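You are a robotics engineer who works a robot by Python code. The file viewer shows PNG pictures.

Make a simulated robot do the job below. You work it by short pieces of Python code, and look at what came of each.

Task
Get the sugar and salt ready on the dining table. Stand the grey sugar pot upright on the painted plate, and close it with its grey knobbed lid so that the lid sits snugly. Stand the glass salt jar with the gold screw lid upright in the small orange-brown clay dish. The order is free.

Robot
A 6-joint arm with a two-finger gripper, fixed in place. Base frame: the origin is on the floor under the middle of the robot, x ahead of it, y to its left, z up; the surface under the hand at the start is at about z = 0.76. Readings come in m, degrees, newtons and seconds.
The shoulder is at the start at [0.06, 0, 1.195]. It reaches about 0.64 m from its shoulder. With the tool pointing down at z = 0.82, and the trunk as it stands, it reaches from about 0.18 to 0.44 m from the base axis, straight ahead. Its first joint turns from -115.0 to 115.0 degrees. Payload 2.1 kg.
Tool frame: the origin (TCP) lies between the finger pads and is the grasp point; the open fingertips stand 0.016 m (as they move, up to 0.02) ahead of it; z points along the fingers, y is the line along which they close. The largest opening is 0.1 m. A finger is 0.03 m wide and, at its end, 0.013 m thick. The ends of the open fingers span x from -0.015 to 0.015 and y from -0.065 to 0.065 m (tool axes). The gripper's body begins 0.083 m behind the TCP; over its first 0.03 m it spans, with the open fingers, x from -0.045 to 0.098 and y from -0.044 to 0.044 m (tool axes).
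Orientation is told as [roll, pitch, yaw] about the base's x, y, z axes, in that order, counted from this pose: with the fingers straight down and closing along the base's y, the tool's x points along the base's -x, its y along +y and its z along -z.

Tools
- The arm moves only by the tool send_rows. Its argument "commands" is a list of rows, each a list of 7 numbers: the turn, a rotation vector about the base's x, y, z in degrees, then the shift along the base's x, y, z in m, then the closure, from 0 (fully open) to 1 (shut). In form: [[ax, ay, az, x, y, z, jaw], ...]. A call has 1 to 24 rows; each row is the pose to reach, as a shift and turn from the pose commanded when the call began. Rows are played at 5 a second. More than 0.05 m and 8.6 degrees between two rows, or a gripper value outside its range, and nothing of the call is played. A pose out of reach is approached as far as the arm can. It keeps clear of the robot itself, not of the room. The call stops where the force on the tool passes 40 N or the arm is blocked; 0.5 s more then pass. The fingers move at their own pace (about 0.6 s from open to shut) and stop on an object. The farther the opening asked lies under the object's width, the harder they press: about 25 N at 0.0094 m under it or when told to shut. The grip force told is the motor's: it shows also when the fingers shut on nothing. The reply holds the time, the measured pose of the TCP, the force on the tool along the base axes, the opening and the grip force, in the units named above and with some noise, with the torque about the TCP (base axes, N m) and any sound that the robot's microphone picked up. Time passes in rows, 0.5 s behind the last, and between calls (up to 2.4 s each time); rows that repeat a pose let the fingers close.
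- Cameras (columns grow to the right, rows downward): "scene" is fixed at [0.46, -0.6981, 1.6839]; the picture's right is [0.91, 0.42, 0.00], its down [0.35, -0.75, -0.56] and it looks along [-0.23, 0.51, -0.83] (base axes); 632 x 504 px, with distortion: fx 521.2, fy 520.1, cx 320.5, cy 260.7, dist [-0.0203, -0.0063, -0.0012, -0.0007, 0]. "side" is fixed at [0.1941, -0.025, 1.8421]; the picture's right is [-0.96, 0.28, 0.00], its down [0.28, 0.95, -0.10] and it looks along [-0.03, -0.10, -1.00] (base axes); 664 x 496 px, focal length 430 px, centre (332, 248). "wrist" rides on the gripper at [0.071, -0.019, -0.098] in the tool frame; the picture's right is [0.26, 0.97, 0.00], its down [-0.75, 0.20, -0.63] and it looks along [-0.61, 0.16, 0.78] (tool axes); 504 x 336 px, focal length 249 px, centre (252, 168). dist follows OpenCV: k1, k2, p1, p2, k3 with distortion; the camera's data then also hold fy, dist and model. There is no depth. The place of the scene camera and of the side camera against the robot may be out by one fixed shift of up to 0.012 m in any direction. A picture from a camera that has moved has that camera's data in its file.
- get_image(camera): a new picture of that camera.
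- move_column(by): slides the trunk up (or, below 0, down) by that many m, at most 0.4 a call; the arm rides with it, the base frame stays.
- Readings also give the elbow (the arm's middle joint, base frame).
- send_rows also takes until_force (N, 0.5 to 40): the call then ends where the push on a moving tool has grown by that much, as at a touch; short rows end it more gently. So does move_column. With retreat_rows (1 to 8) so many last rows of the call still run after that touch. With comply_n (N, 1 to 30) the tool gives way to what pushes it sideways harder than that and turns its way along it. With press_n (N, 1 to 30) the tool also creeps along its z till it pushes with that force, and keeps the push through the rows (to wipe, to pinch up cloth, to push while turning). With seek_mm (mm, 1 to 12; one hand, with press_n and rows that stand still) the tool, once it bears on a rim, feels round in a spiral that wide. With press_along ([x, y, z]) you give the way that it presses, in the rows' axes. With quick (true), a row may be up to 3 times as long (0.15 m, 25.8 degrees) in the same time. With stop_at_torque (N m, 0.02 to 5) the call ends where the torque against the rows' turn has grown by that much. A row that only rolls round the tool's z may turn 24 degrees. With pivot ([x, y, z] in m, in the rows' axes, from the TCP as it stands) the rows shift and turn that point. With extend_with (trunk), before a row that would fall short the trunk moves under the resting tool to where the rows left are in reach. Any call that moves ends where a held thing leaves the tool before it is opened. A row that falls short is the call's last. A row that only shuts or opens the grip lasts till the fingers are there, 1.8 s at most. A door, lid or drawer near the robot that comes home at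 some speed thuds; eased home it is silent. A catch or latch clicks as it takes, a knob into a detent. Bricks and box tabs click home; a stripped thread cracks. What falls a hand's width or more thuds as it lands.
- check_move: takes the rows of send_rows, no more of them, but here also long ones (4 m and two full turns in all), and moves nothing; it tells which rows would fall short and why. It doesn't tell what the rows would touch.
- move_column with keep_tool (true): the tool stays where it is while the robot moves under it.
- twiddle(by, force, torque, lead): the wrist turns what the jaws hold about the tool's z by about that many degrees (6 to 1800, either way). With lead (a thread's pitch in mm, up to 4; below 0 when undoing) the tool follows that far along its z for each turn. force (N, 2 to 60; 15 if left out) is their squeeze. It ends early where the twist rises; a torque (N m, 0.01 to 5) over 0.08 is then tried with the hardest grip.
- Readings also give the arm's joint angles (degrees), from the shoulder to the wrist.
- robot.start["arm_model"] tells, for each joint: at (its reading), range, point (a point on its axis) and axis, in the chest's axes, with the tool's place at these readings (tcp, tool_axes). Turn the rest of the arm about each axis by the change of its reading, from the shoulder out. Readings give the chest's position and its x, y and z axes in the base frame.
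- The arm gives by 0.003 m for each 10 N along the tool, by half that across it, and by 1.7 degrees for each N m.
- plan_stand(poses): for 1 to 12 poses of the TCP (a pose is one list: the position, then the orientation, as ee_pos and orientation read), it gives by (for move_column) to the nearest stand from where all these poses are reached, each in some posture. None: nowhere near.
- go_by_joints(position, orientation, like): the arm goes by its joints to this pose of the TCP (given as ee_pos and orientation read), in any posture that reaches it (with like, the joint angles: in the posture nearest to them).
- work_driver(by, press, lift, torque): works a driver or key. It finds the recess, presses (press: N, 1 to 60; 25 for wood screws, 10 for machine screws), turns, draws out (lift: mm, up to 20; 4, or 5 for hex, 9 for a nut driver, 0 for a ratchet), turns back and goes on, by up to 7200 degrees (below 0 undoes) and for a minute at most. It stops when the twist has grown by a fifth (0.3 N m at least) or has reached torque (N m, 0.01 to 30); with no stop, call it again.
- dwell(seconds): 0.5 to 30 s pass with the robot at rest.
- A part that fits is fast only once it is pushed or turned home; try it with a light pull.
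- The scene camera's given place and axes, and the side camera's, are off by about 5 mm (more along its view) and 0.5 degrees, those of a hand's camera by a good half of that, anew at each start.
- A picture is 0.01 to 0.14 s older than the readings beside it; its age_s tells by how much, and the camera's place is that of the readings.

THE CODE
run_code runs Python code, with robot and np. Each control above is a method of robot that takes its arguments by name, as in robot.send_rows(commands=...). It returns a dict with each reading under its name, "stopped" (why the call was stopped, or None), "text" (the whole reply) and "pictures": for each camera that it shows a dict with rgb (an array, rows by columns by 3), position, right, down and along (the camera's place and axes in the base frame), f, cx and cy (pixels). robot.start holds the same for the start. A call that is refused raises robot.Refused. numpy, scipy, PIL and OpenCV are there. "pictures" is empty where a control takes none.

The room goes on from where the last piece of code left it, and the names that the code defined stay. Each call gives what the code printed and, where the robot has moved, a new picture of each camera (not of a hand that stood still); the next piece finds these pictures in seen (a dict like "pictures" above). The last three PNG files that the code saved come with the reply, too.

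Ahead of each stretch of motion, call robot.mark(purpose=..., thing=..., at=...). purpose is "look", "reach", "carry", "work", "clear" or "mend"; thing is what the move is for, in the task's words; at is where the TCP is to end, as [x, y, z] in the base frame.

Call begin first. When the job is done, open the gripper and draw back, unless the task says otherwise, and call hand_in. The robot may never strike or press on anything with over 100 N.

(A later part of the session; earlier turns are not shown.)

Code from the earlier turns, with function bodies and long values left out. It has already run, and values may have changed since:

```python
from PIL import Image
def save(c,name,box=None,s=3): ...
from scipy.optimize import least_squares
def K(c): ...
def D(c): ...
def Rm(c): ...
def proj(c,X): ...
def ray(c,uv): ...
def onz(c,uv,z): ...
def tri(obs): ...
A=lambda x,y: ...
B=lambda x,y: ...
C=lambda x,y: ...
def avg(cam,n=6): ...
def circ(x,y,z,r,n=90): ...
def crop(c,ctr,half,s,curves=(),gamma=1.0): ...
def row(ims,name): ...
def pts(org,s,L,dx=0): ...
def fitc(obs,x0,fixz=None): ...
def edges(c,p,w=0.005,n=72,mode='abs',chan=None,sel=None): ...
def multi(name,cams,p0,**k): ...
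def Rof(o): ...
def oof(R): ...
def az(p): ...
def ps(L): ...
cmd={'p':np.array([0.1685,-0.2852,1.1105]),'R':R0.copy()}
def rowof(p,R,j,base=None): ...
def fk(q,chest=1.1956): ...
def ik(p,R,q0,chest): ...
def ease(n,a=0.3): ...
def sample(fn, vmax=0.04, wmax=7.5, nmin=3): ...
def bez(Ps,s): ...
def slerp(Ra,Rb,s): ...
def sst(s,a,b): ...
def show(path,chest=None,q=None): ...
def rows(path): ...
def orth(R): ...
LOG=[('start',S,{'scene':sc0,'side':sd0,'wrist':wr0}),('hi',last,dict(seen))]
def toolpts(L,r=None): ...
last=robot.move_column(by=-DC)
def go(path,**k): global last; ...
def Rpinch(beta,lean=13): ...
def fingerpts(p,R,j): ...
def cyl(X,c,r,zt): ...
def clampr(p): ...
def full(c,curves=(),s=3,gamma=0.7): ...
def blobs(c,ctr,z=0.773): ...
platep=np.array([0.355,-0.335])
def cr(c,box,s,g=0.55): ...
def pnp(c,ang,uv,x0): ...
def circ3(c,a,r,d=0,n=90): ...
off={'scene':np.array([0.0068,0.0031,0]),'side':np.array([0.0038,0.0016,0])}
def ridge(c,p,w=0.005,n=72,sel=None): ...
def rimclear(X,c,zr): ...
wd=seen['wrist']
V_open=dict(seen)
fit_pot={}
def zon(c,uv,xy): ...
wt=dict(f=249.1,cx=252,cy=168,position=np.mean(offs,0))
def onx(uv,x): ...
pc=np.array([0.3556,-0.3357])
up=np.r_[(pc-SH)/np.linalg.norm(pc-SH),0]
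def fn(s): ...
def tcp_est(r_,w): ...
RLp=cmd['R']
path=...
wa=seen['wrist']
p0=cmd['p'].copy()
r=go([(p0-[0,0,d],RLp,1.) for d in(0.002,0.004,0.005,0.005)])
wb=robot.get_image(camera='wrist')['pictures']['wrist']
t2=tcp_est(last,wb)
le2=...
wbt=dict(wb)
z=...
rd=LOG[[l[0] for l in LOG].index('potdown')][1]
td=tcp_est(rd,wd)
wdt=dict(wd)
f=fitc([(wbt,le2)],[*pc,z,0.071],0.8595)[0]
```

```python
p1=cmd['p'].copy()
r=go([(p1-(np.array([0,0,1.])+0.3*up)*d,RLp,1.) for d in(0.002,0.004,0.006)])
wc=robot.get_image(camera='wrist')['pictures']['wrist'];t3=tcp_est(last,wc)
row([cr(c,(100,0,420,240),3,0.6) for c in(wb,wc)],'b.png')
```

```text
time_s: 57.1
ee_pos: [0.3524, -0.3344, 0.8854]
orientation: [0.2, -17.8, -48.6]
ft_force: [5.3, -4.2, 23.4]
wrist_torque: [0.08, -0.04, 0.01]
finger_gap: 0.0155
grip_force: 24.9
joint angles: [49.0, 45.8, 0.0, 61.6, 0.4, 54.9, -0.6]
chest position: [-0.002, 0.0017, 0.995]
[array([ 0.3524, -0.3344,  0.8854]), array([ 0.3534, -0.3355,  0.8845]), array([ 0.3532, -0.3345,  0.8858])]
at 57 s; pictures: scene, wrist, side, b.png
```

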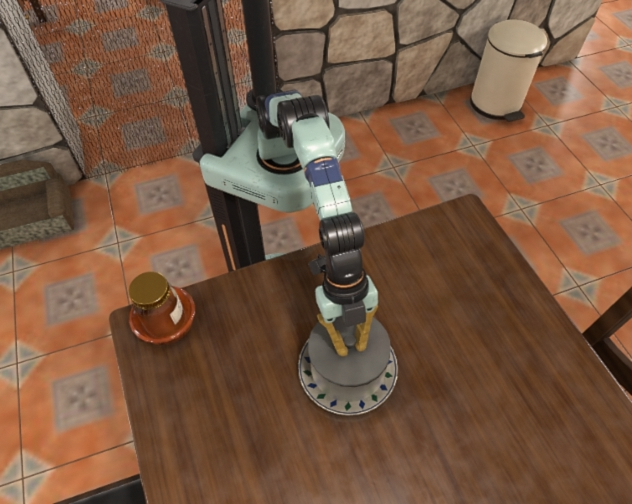

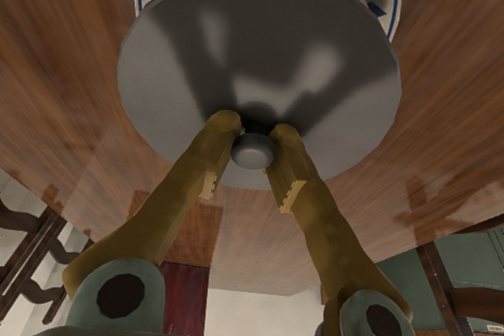

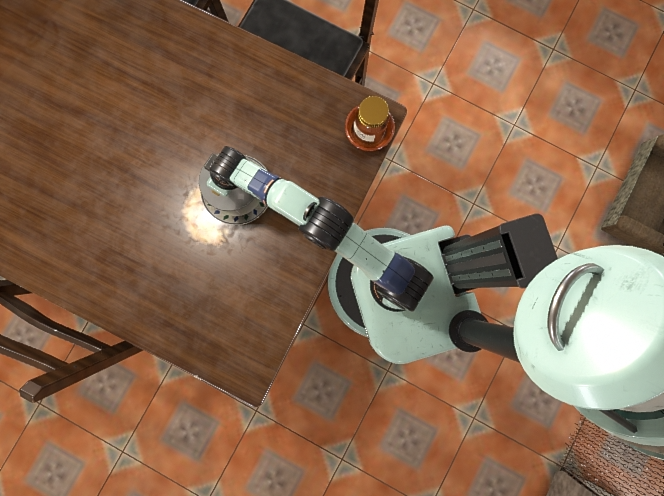

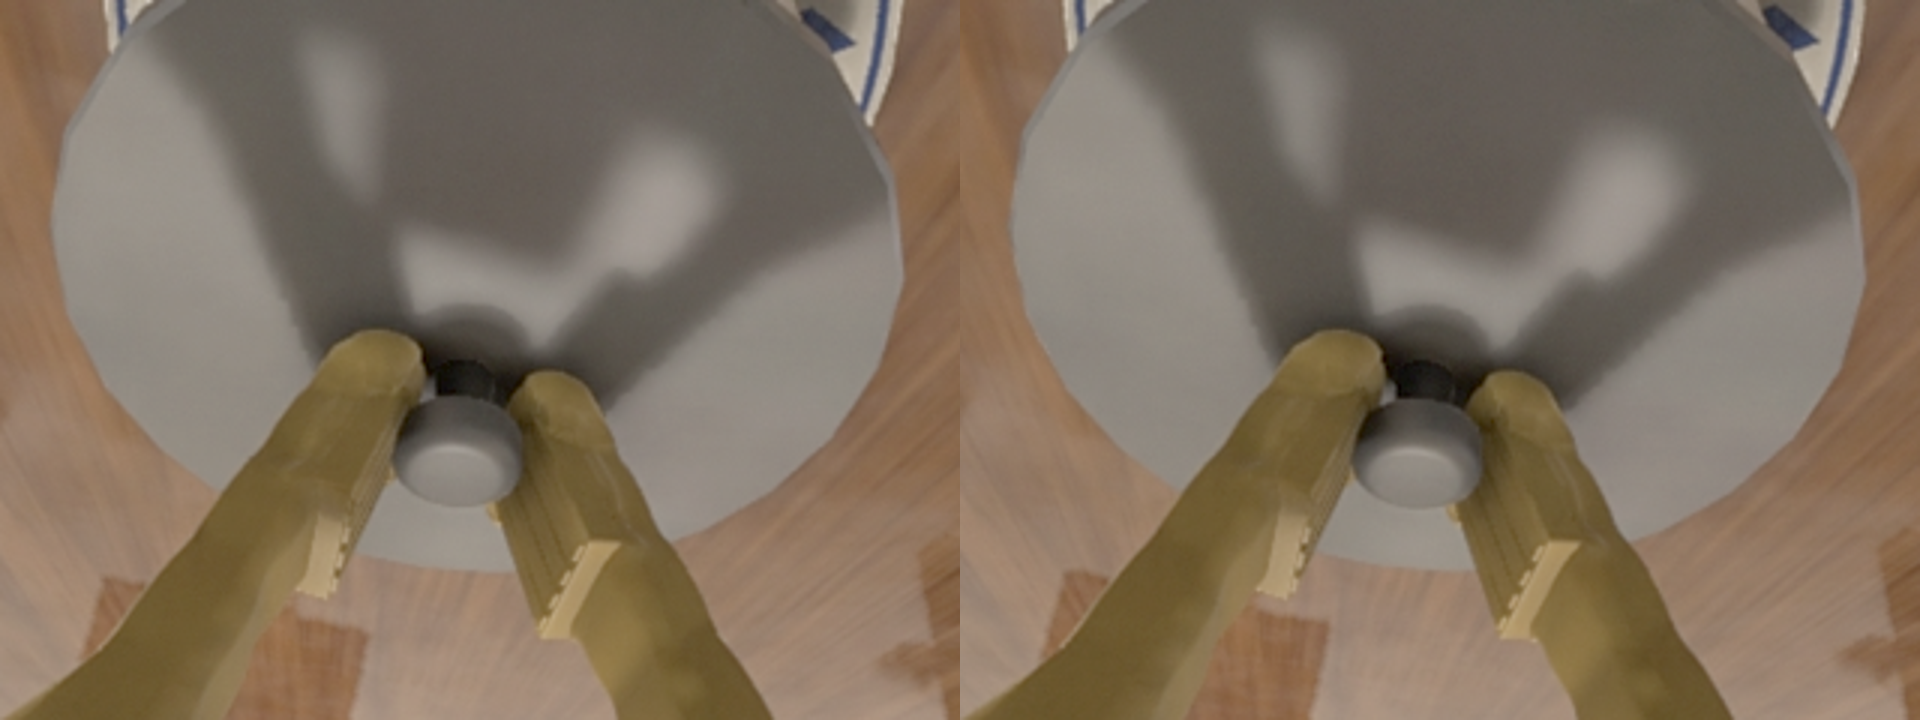

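```python
p1=cmd['p'].copy();q=p0-[0,0,0.0003]
END=np.r_[pc,0.96]-0.135*up
robot.mark(purpose='clear',thing='grey knobbed lid, seated on the sugar pot',at=list(map(float,END)))
r=go([(p1*0.5+q*0.5,RLp,1.),(q,RLp,1.),(q,RLp,0.55)])
if r['finger_gap']>0.035:
    path=sample(lambda s:(bez([q,q+[0,0,0.06]-0.01*up,END],s),RLp,0.55*(1-sst(s,0,0.5))),vmax=0.028)
    r=go(path)
```

```text
time_s: 58.3
ee_pos: [0.351, -0.3338, 0.8862]
orientation: [0.0, -17.0, -48.5]
ft_force: [-2.0, -0.7, 5.5]
wrist_torque: [0.13, -0.05, 0.07]
finger_gap: 0.0442
grip_force: 0.0
joint angles: [48.9, 46.2, 0.0, 59.9, 0.1, 56.9, -0.4]
chest position: [-0.002, 0.0007, 0.9941]
time_s: 60.2
ee_pos: [0.2657, -0.2357, 0.9583]
orientation: [0.0, -17.3, -48.5]
ft_force: [-1.2, 0.0, -0.3]
wrist_torque: [-0.03, 0.01, 0.01]
finger_gap: 0.1002
grip_force: 0.1
joint angles: [49.2, 4.6, 0.0, 105.6, 0.3, 52.5, -0.9]
chest position: [0.0006, 0.0007, 0.9944]
at 60 s; pictures: scene, wrist, side
```

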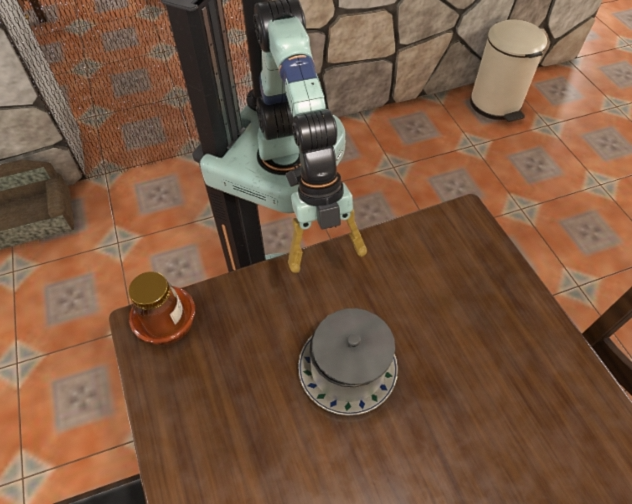

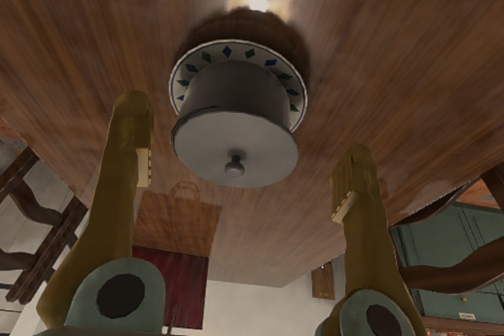

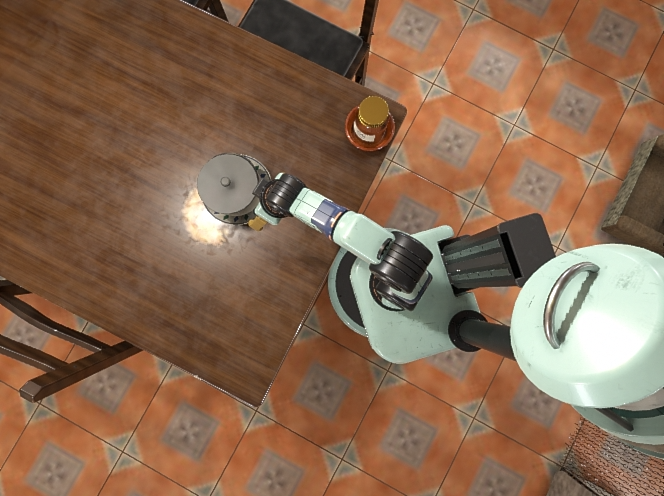

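```python
LOG.append(('back',last,dict(seen)));w=seen['wrist']
Image.fromarray(cr(w,(150,20,330,200),7,0.55)).save('a.png')
row([crop(seen[k],[*fit_pot[k][0][:2],0.85],55,8,[circ(*fit_pot[k][0]),circ(*fit_pot[k][0][:2],0.86,0.0712)],gamma=.7) for k in off],'b.png')
row([crop(V_open[k],[*fit_pot[k][0][:2],0.85],55,8,[circ(*fit_pot[k][0]),circ(*fit_pot[k][0][:2],0.86,0.0712)],gamma=.7) for k in off],'c.png')
```

```text
crop origin 294 294 scale 8
crop origin 174 127 scale 8
crop origin 294 294 scale 8
crop origin 174 127 scale 8
at 60 s; pictures: a.png, b.png, c.png
```

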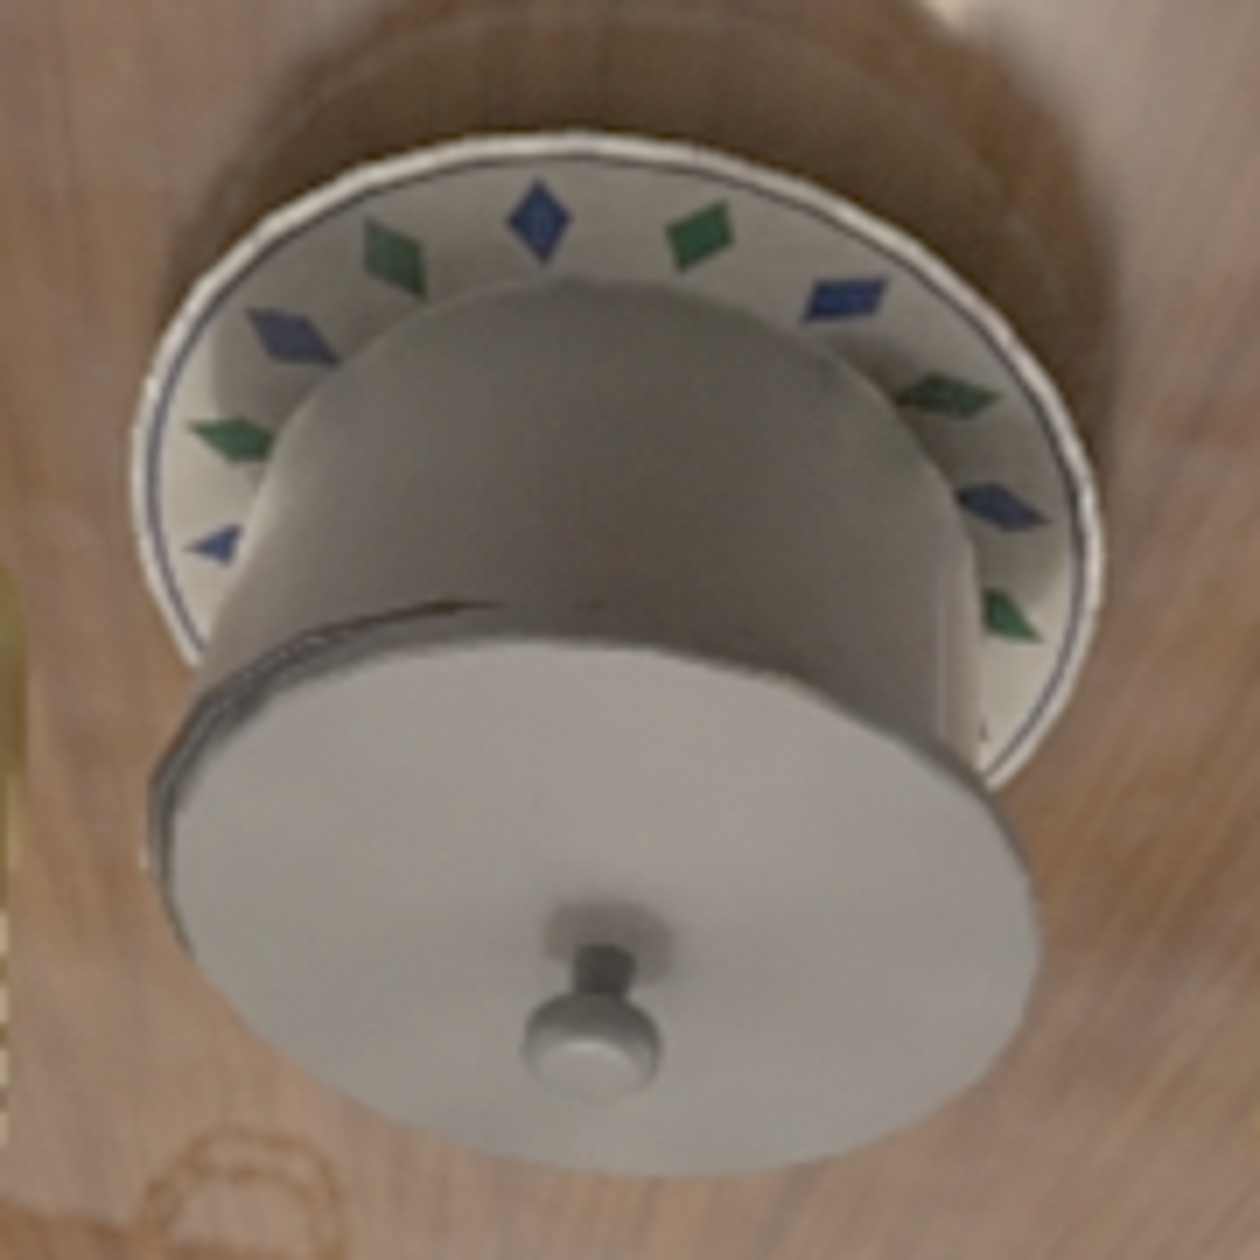

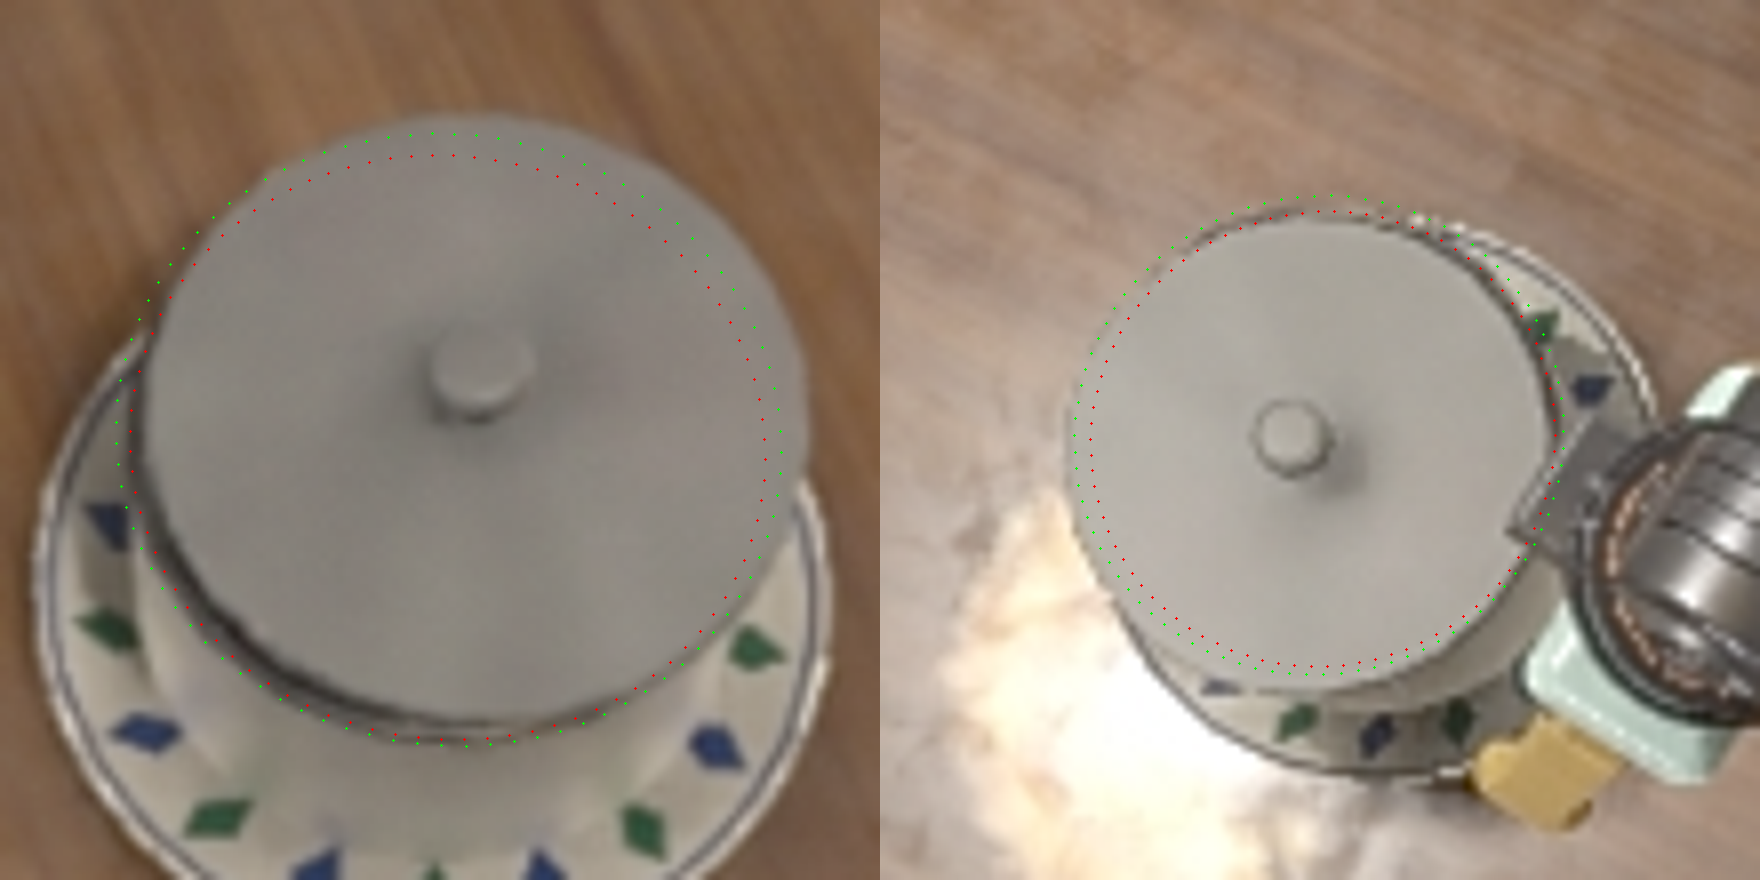

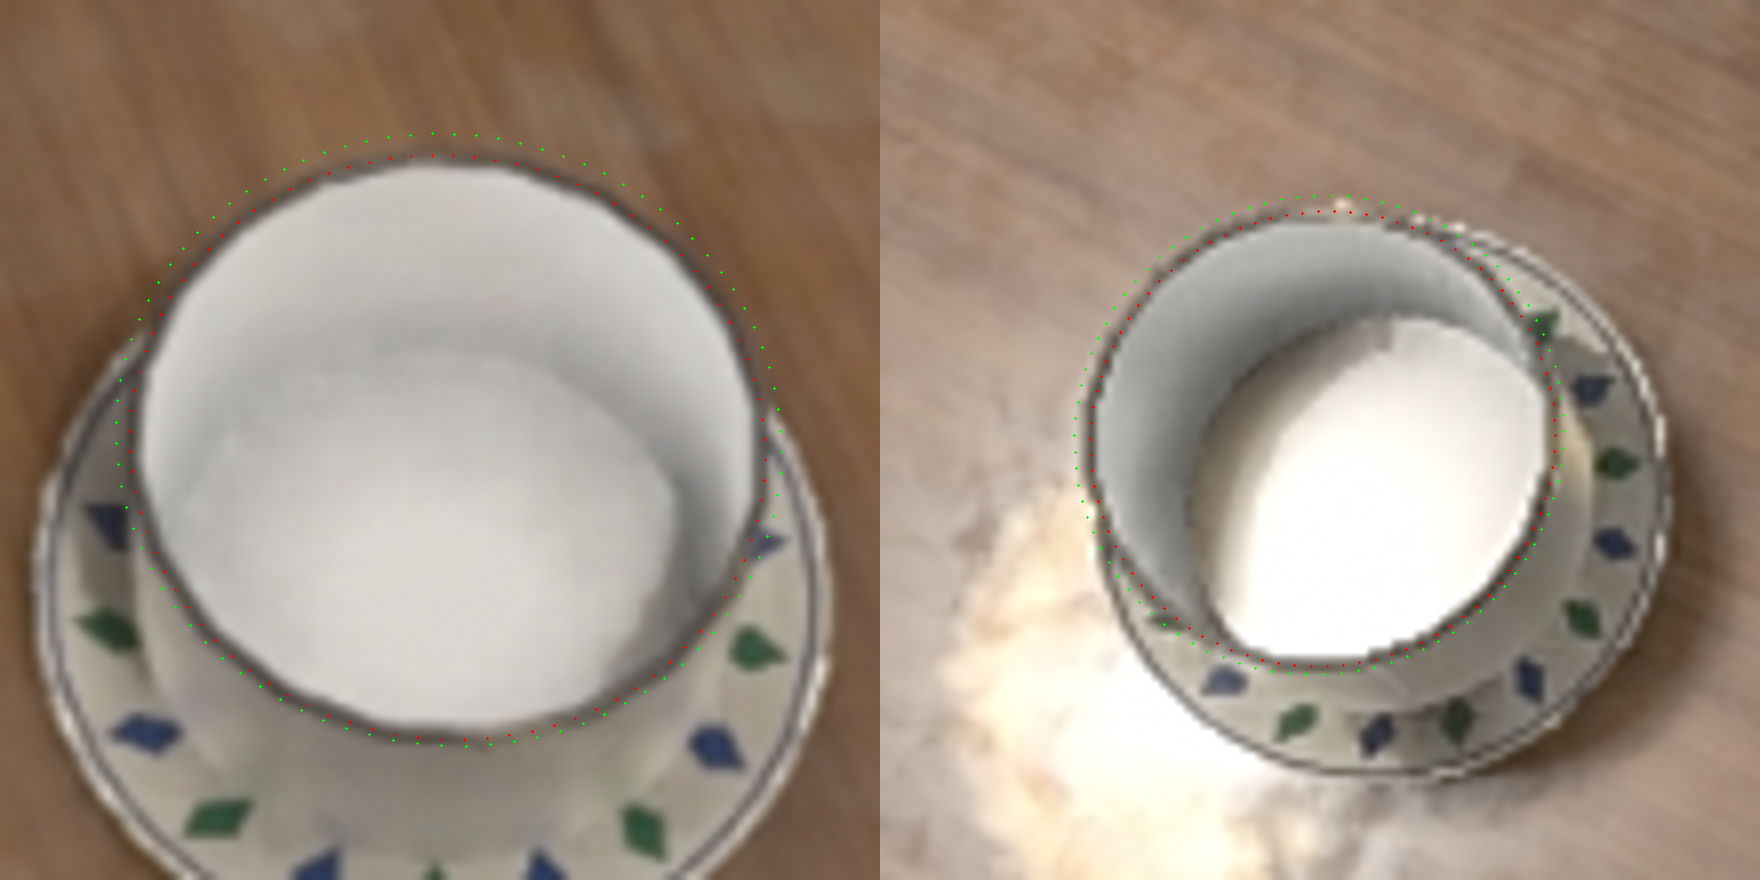

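```python
tb=tcp_est(last,w);wq=dict(w);wq['position']=tb+Rof(last['orientation'])@wt['position']
PC=np.array([0.3555,-0.336,0.8555])
cams={}
for k in off:
    c=dict(seen[k]);c['position']=np.array(c['position'])+PC-fit_pot[k][0][:3];cams[k]=c
Ew=pts((150,20),7,[(170,880),(180,805),(222,742),(290,688),(385,650),(505,636),(640,645),(775,680),(900,738),(985,810),(1030,890),(1040,965),(1015,1035),(962,1095),(890,1140),(790,1168),(680,1177),(560,1168),(450,1140),(345,1095),(255,1030),(195,960)])
Es=pts((294,294),8,[(146,410),(165,300),(225,212),(330,138),(470,112),(600,138),(710,205),(780,295),(808,400),(795,510),(735,615),(630,690),(490,720),(370,702),(265,648),(180,545)])
Ed=pts((174,127),8,[(1065,450),(1090,345),(1160,268),(1240,230),(1320,221),(1410,243),(1490,305),(1535,390),(1500,585),(1420,662),(1310,692),(1200,668),(1115,600),(1075,520)],880)
def fit5(obs,x0,r=None):
    def f(x):
        a=np.array([x[3],x[4],1.]);a/=np.linalg.norm(a);o=[]
        for c,uv in obs:
            d=ray(c,uv);X=c['position']+d*(((x[:3]-c['position'])@a)/(d@a))[:,None];o.append(np.linalg.norm(X-x[:3],axis=1)-(r or x[5]))
        return np.concatenate(o)*1000
    s=least_squares(f,np.r_[x0,0,0,0.071]);print(s.x,'tilt',np.degrees(np.hypot(*s.x[3:5])).round(1),'rms',np.sqrt(np.mean(s.fun**2)).round(2));return s.x
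L5=fit5([(wq,Ew),(cams['scene'],Es),(cams['side'],Ed)],[0.36,-0.332,0.86])
fit5([(wq,Ew)],[0.36,-0.332,0.86],0.071)
fit5([(cams['scene'],Es),(cams['side'],Ed)],[0.36,-0.332,0.86])
KN,e=tri([(wq,pts((150,20),7,[(592,1066)])[0]),(cams['scene'],pts((294,294),8,[(483,367)])[0]),(cams['side'],pts((174,127),8,[(1289,433)],880)[0])]);print('knob top',KN,e)
Ep=pts((150,20),7,[(132,470),(150,375),(200,285),(280,208),(385,158),(510,133),(640,135),(770,165),(890,225),(990,310),(1060,410),(1100,520),(1095,640),(1050,735),(150,590)])
print(fitc([(wq,Ep)],[*pc,0.775,0.092],0.775))
Image.fromarray(full(wq,[circ(*PC,0.0678),circ3(L5[:3],np.r_[L5[3:5],1],L5[5])],s=7,gamma=0.55)[140:1400,1050:2310]).save('a.png')
```

```text
[array([ 0.2657, -0.2357,  0.9583]), array([ 0.2648, -0.2358,  0.9582]), array([ 0.2655, -0.2359,  0.9579])]
[ 0.3595 -0.3302  0.8628 -0.0068 -0.0093  0.0705] tilt 0.7 rms 0.82
[ 0.3608 -0.3319  0.861  -0.0107 -0.0056  0.071 ] tilt 0.7 rms 0.28
[ 0.3599 -0.3303  0.8642  0.0004 -0.0279  0.0702] tilt 1.6 rms 0.81
knob top [ 0.3599 -0.3307  0.8829] [array([-0.2,  0.2]), array([-0.1,  0.1]), array([0.1, 0.2])]
(array([ 0.3572, -0.3384,  0.775 ,  0.0922]), np.float64(0.4194726982152392))
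at 60 s; pictures: a.png
```

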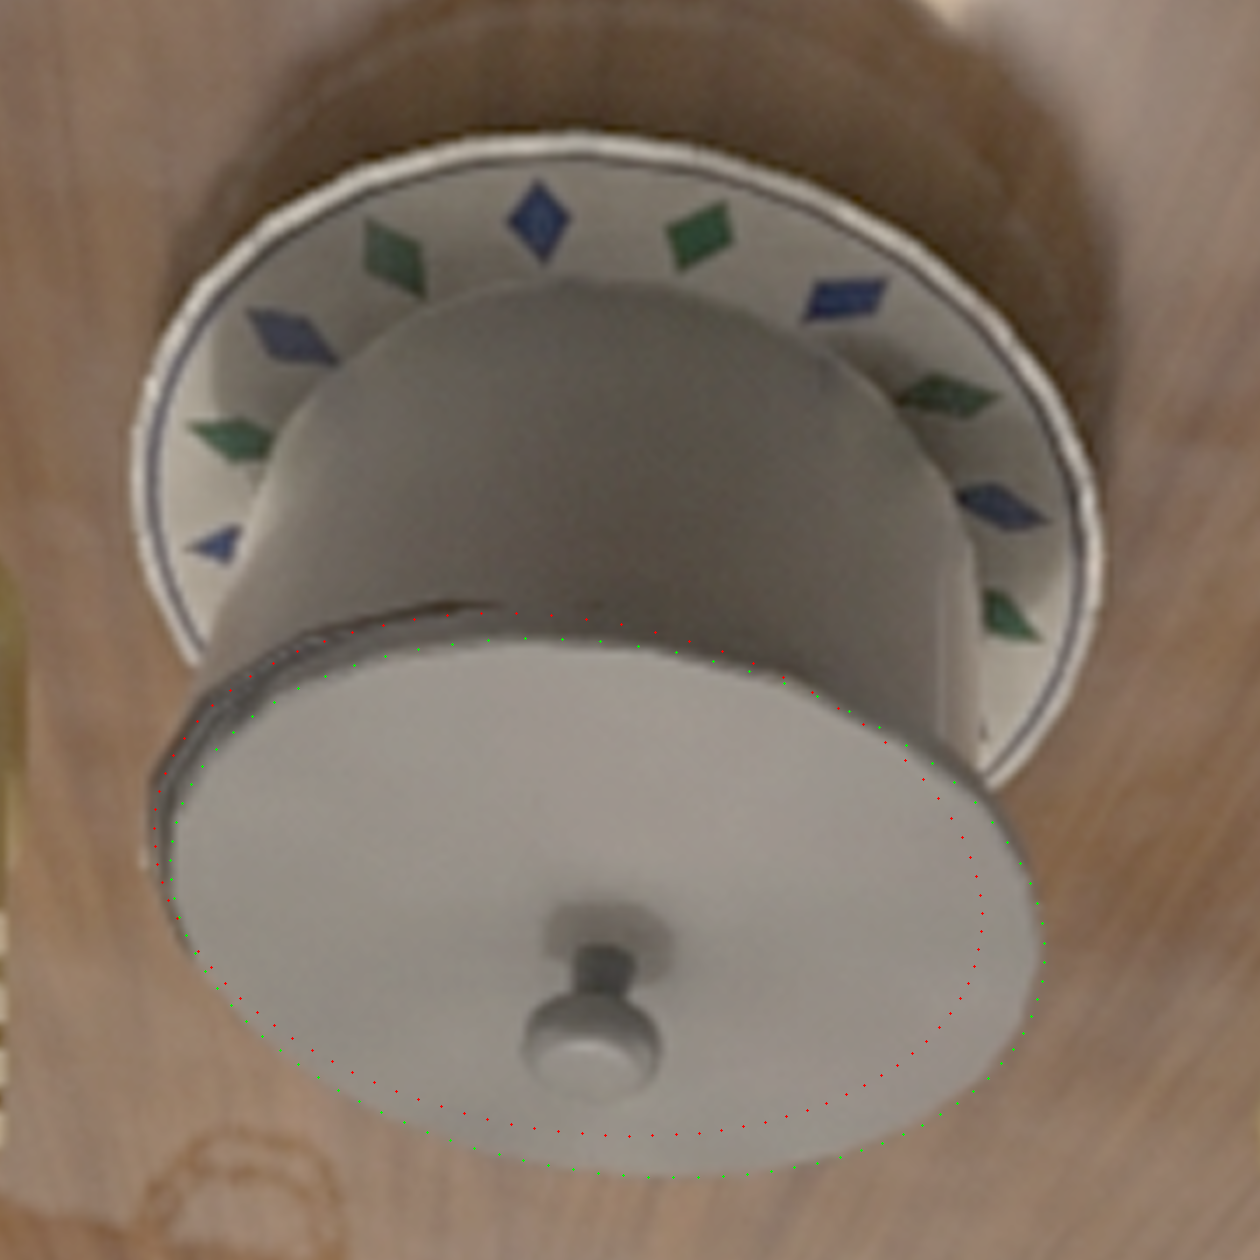

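```python
GC=np.r_[PC[:2],0.889]-0.003*up
robot.mark(purpose='mend',thing='grey knobbed lid, to centre it on the sugar pot',at=list(map(float,GC)))
p1=cmd['p'].copy();print(p1,tb)
path=sample(lambda s:(bez([p1,GC+[0,0,0.06]-0.01*up,GC],s),RLp,0.5*sst(s,0,0.5)),vmax=0.022)
r=go(path)
wm=robot.get_image(camera='wrist')['pictures']['wrist'];tm=tcp_est(last,wm);print(GC,tm)
Image.fromarray(cr(wm,(100,0,420,240),4,0.6)).save('a.png')
```

```text
[ 0.2664 -0.2344  0.96  ] [ 0.2653 -0.2358  0.9581]
time_s: 62.6
ee_pos: [0.3527, -0.3349, 0.8894]
orientation: [-0.2, -17.1, -48.4]
ft_force: [0.1, 0.7, 0.7]
wrist_torque: [0.03, 0.0, 0.01]
finger_gap: 0.0496
grip_force: 0.0
joint angles: [48.9, 45.8, 0.0, 60.0, -0.1, 57.1, -0.4]
chest position: [0.0006, 0.0006, 0.9944]
[array([ 0.3527, -0.3349,  0.8894]), array([ 0.3518, -0.335 ,  0.8889]), array([ 0.352 , -0.3353,  0.8891])]
[ 0.3535 -0.3337  0.889 ] [ 0.3522 -0.3351  0.8891]
at 63 s; pictures: scene, wrist, side, a.png
```

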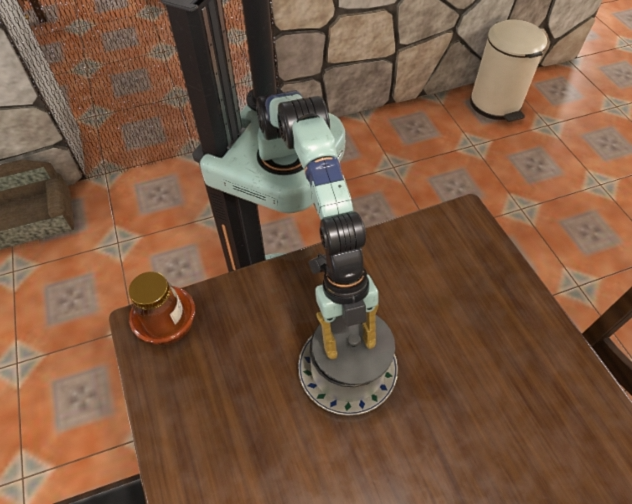

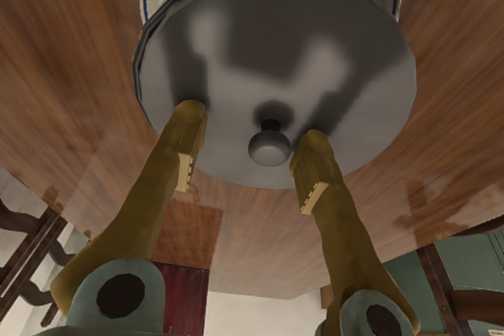

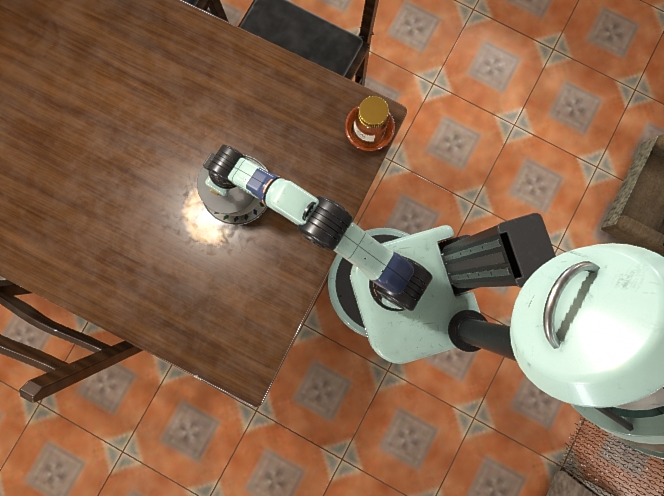

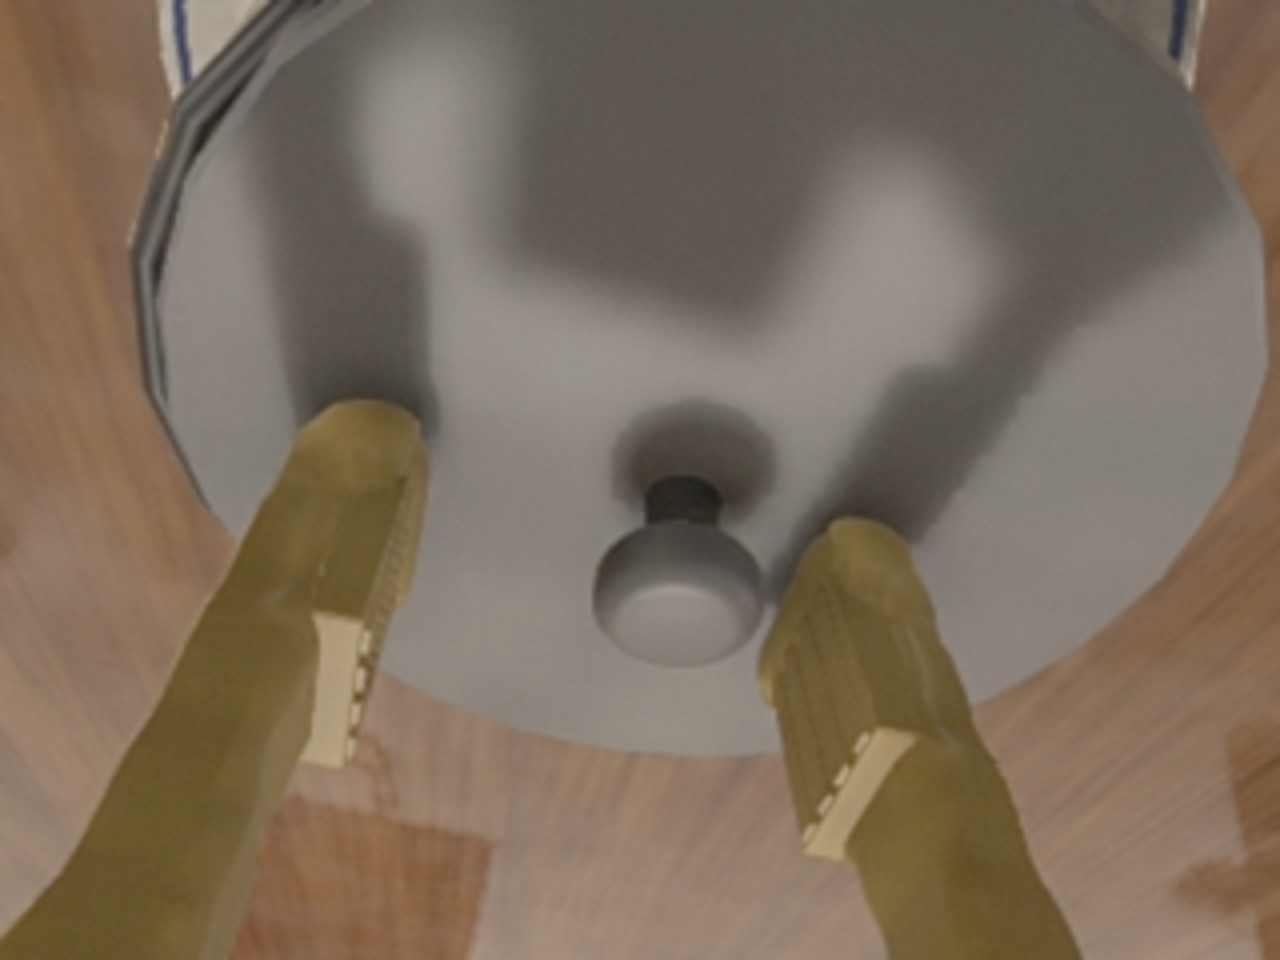

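```python
wq=dict(wm);wq['position']=tm+Rof(last['orientation'])@wt['position']
lat=np.array([-up[1],up[0],0])
X=onz(wq,pts((100,0),4,[(185,115),(144,250),(155,387)]),0.8555);print(np.linalg.norm(X[:,:2]-PC[:2],axis=1),(X-PC)@lat)
f=fitc([(wq,pts((100,0),4,[(272,70),(190,178),(158,300),(172,430),(400,682),(520,730),(660,756),(1000,700),(1075,655),(1165,578),(1232,480),(1266,360),(1250,225),(1180,95)]))],[*pc,0.861,0.071],0.8615);print(f)
print('lid-pot lat,rad',(f[0][:3]-PC)@lat,(f[0][:3]-PC)@up,'tcp-pot lat',(tm-PC)@lat,'knob',(KN-PC)@lat,(KN-PC)@up)
```

```text
[0.0686 0.0682 0.0685] [-0.0602 -0.0667 -0.068 ]
(array([ 0.3616, -0.3313,  0.8615,  0.0721]), np.float64(0.432812953695321))
lid-pot lat,rad 0.007709846025411818 0.0004959876993306417 tcp-pot lat -0.0018772623717107245 knob 0.006787838146790626 -0.001032591171705606
at 63 s; pictures: none, as the robot has not moved
```

```python
q=cmd['p']+0.0015*lat
r=go([(q,RLp,j) for j in(0.58,0.65,0.72,0.78,0.85)])
wn=robot.get_image(camera='wrist')['pictures']['wrist'];tn=tcp_est(last,wn);print((tn-PC)@lat)
V={k:robot.get_image(camera=k)['pictures'][k] for k in off}
row([crop(V[k],[*fit_pot[k][0][:2],0.85],55,8,[circ(*fit_pot[k][0][:2],0.861,0.071)],gamma=.7) for k in off],'b.png')
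```

```text
time_s: 63.9
ee_pos: [0.3534, -0.3324, 0.8878]
orientation: [-0.2, -17.0, -48.4]
ft_force: [-0.2, -0.6, 0.2]
mean force: [-0.06, 0.05, -0.15]
wrist_torque: [-0.01, 0.02, 0.01]
finger_gap: 0.0166
grip_force: 3.7
joint angles: [48.4, 45.7, 0.0, 60.4, -0.3, 56.8, 0.1]
chest position: [0.0007, 0.0004, 0.9944]
[array([ 0.3534, -0.3324,  0.8878]), array([ 0.354 , -0.3326,  0.8881]), array([ 0.3537, -0.3329,  0.8883])]
0.0008835392189246473
crop origin 294 294 scale 8
crop origin 174 127 scale 8
at 64 s; pictures: scene, wrist, side, b.png
```

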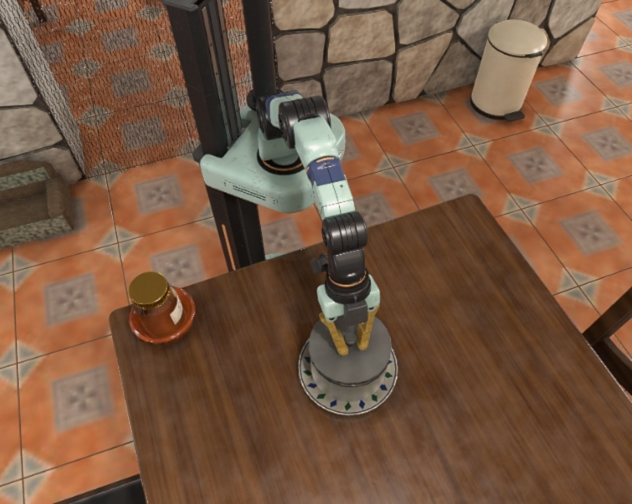

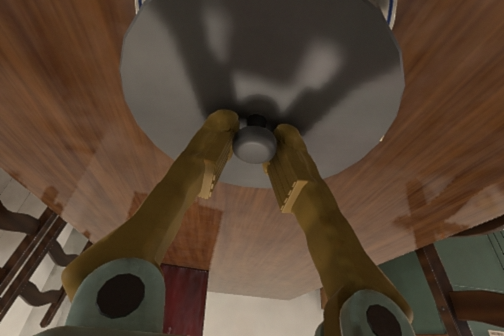

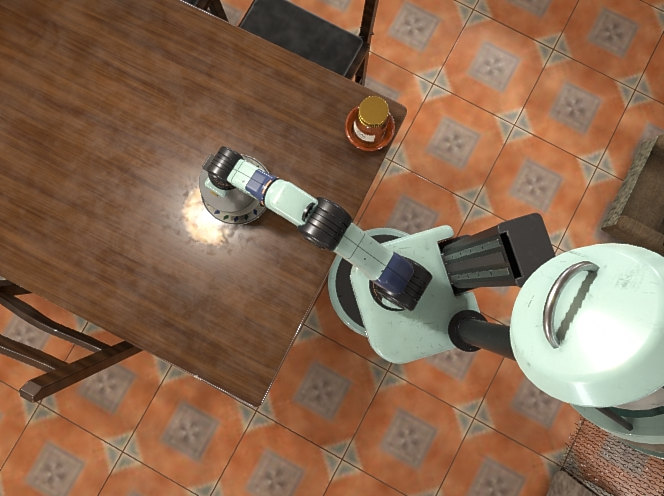

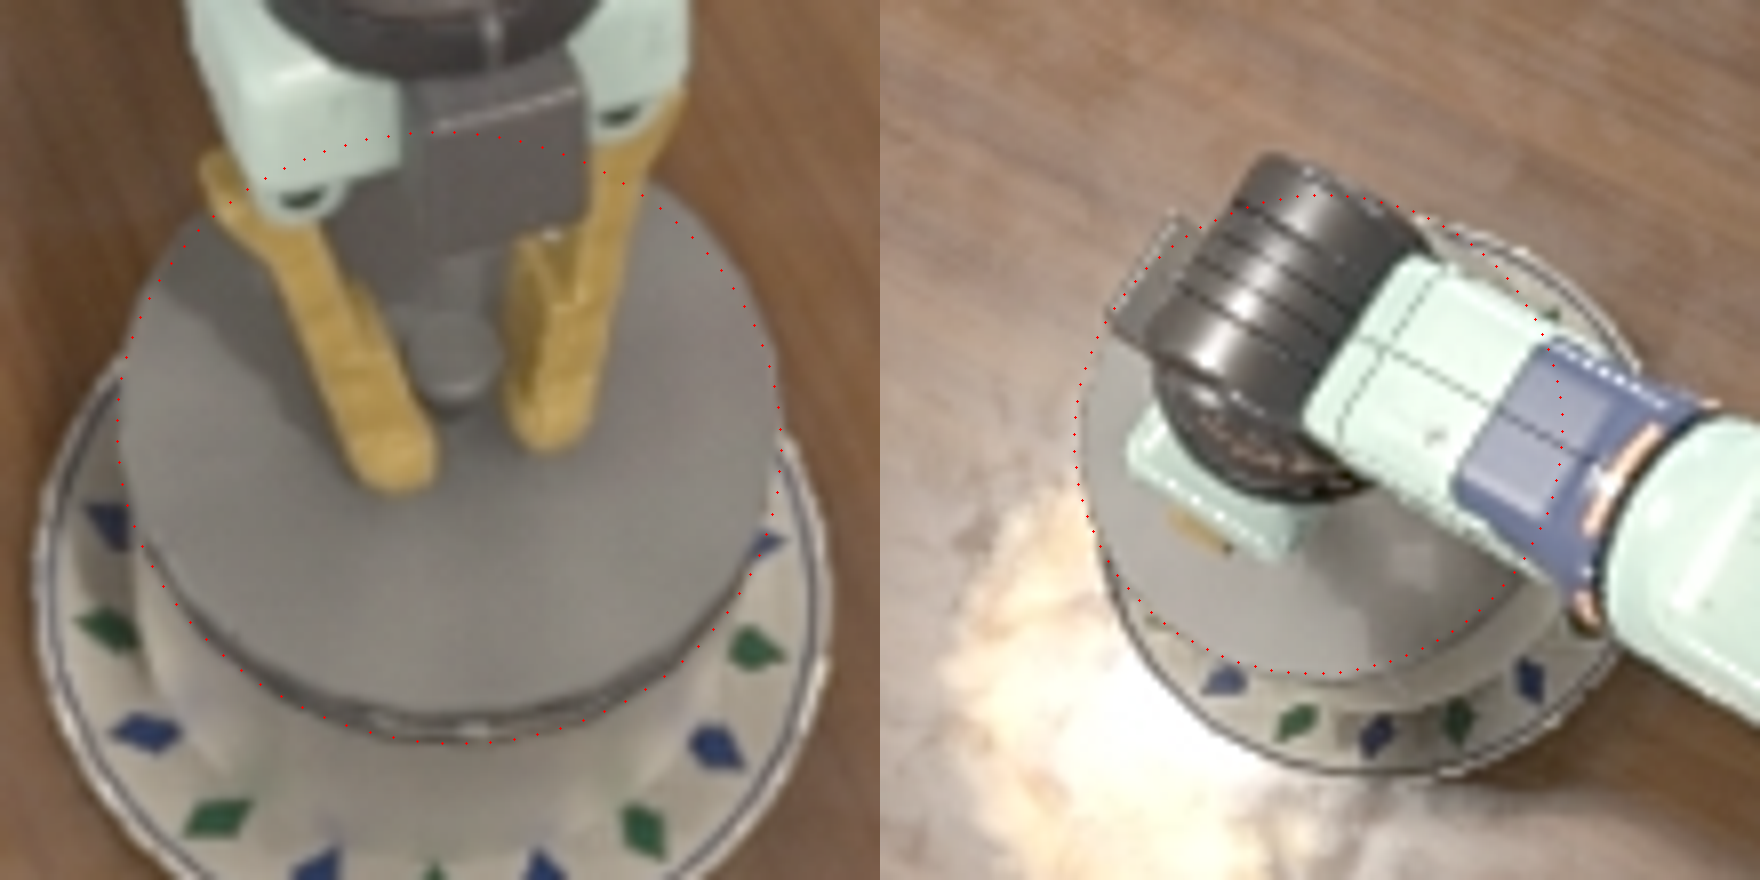

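```python
wq=dict(wn);wq['position']=tn+Rof(last['orientation'])@wt['position']
def lidfit(wq,V,p0_):
    obs=[]
    e=edges(wq,p0_,mode='fall',chan=[-1,0,1.0],w=0.007,n=144)
    # drop points on the fingers
    im=np.asarray(wq['rgb'],float);e=np.array([u for u in e if u[1]>45 and not(150<u[0]<228 and u[1]>140) and not(268<u[0]<345 and u[1]>140)])
    obs.append((wq,e))
    for k in off:
        c=dict(V[k]);c['position']=np.array(c['position'])+PC-fit_pot[k][0][:3];cams[k]=c
    return obs
obs=lidfit(wq,V,[0.354,-0.333,0.8615,0.072])
Es=pts((294,294),8,[(200,212),(152,292),(124,390),(132,495),(178,592),(265,667),(370,704),(490,711),(600,685),(695,622),(760,530),(783,420),(765,315),(715,225),(660,178)])
Ed=pts((174,127),8,[(1103,342),(1082,410),(1083,490),(1110,565),(1165,630),(1240,672),(1330,684),(1415,664),(1490,612)],880)
x=fit5(obs,[0.355,-0.333,0.86],0.0715)
x=fit5([(cams['scene'],Es),(cams['side'],Ed)],[0.355,-0.333,0.86])
x=fit5(obs+[(cams['scene'],Es),(cams['side'],Ed)],[0.355,-0.333,0.86]);print((x[:3]-PC)@lat,(x[:3]-PC)@up)
print('knob',tri([(wq,[254.5,146.5]),(cams['scene'],pts((294,294),8,[(452,351)])[0])]))
print('pressed state');fit5(lidfit(wbt,V,[0.355,-0.336,0.8615,0.072]),[0.355,-0.333,0.86],0.0715)
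row([cr(c,(100,0,420,240),3,0.6) for c in(wb,wn)],'b.png')
```

```text
[ 0.354  -0.3324  0.862  -0.023   0.0059  0.071 ] tilt 1.4 rms 0.26
[ 0.3541 -0.3316  0.8633 -0.0545 -0.0279  0.0708] tilt 3.5 rms 0.56
[ 0.354  -0.3319  0.8629 -0.0142  0.0056  0.0709] tilt 0.9 rms 0.54
0.001578973563293419 -0.004011657000324168
knob (array([ 0.3523, -0.3303,  0.883 ]), [array([1. , 0.4]), array([-0.3,  0.1])])
pressed state
[ 0.3548 -0.3364  0.8612 -0.0133  0.004   0.071 ] tilt 0.8 rms 0.23
at 64 s; pictures: b.png
```

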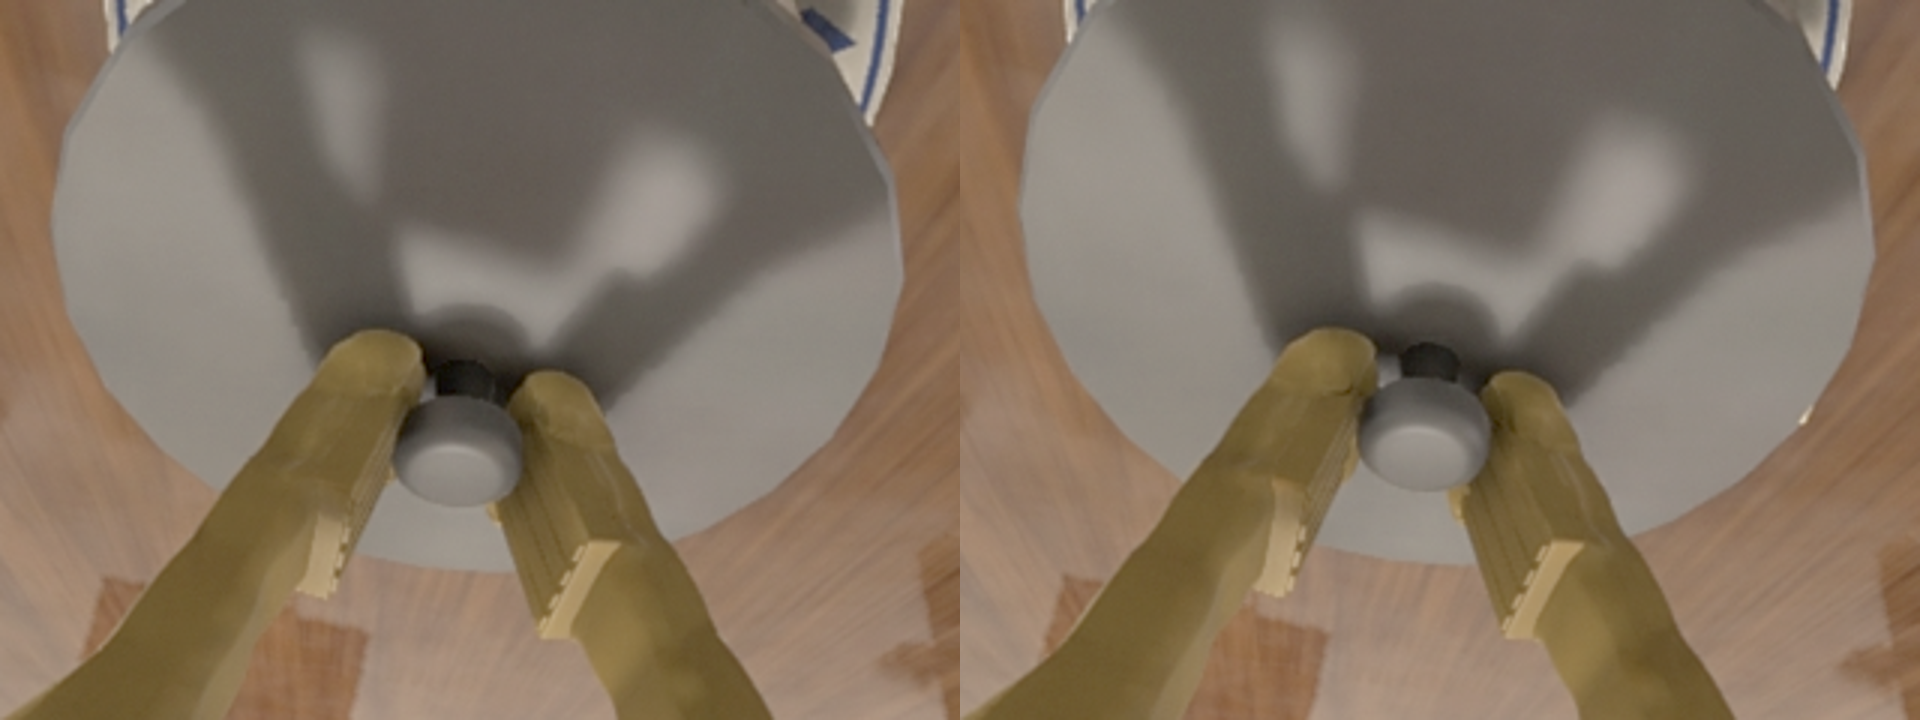

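```python
q0=cmd['p'].copy();d=0.0036*up-0.001*lat+[0,0,0.0003]
r=go([(q0+d*s,RLp,0.85) for s in(0.33,0.7,1)])
wn=robot.get_image(camera='wrist')['pictures']['wrist'];tn=tcp_est(last,wn)
V={k:robot.get_image(camera=k)['pictures'][k] for k in off}
wq=dict(wn);wq['position']=tn+Rof(last['orientation'])@wt['position']
x=fit5(lidfit(wq,V,[0.355,-0.335,0.8615,0.072]),[0.355,-0.333,0.86],0.0715);print((x[:3]-PC)@lat,(x[:3]-PC)@up)
row([crop(V[k],[*fit_pot[k][0][:2],0.85],55,8,[circ(*fit_pot[k][0][:2],0.8615,0.071)],gamma=.7) for k in off],'b.png')
```

```text
time_s: 64.8
ee_pos: [0.3553, -0.3375, 0.8887]
orientation: [-0.3, -17.1, -48.4]
ft_force: [0.0, -0.2, -0.3]
wrist_torque: [-0.01, 0.0, 0.0]
finger_gap: 0.0166
grip_force: 3.3
joint angles: [48.7, 47.2, 0.0, 57.5, -0.2, 58.2, -0.2]
chest position: [0.0007, 0.0005, 0.9944]
[array([ 0.3553, -0.3375,  0.8887]), array([ 0.3551, -0.3369,  0.8884]), array([ 0.356 , -0.3371,  0.8891])]
[ 0.3557 -0.3369  0.8628 -0.0186  0.0016  0.071 ] tilt 1.1 rms 0.29
-0.00044764076117621816 0.0007924188126607417
crop origin 294 294 scale 8
crop origin 174 127 scale 8
at 65 s; pictures: scene, wrist, side, b.png
```

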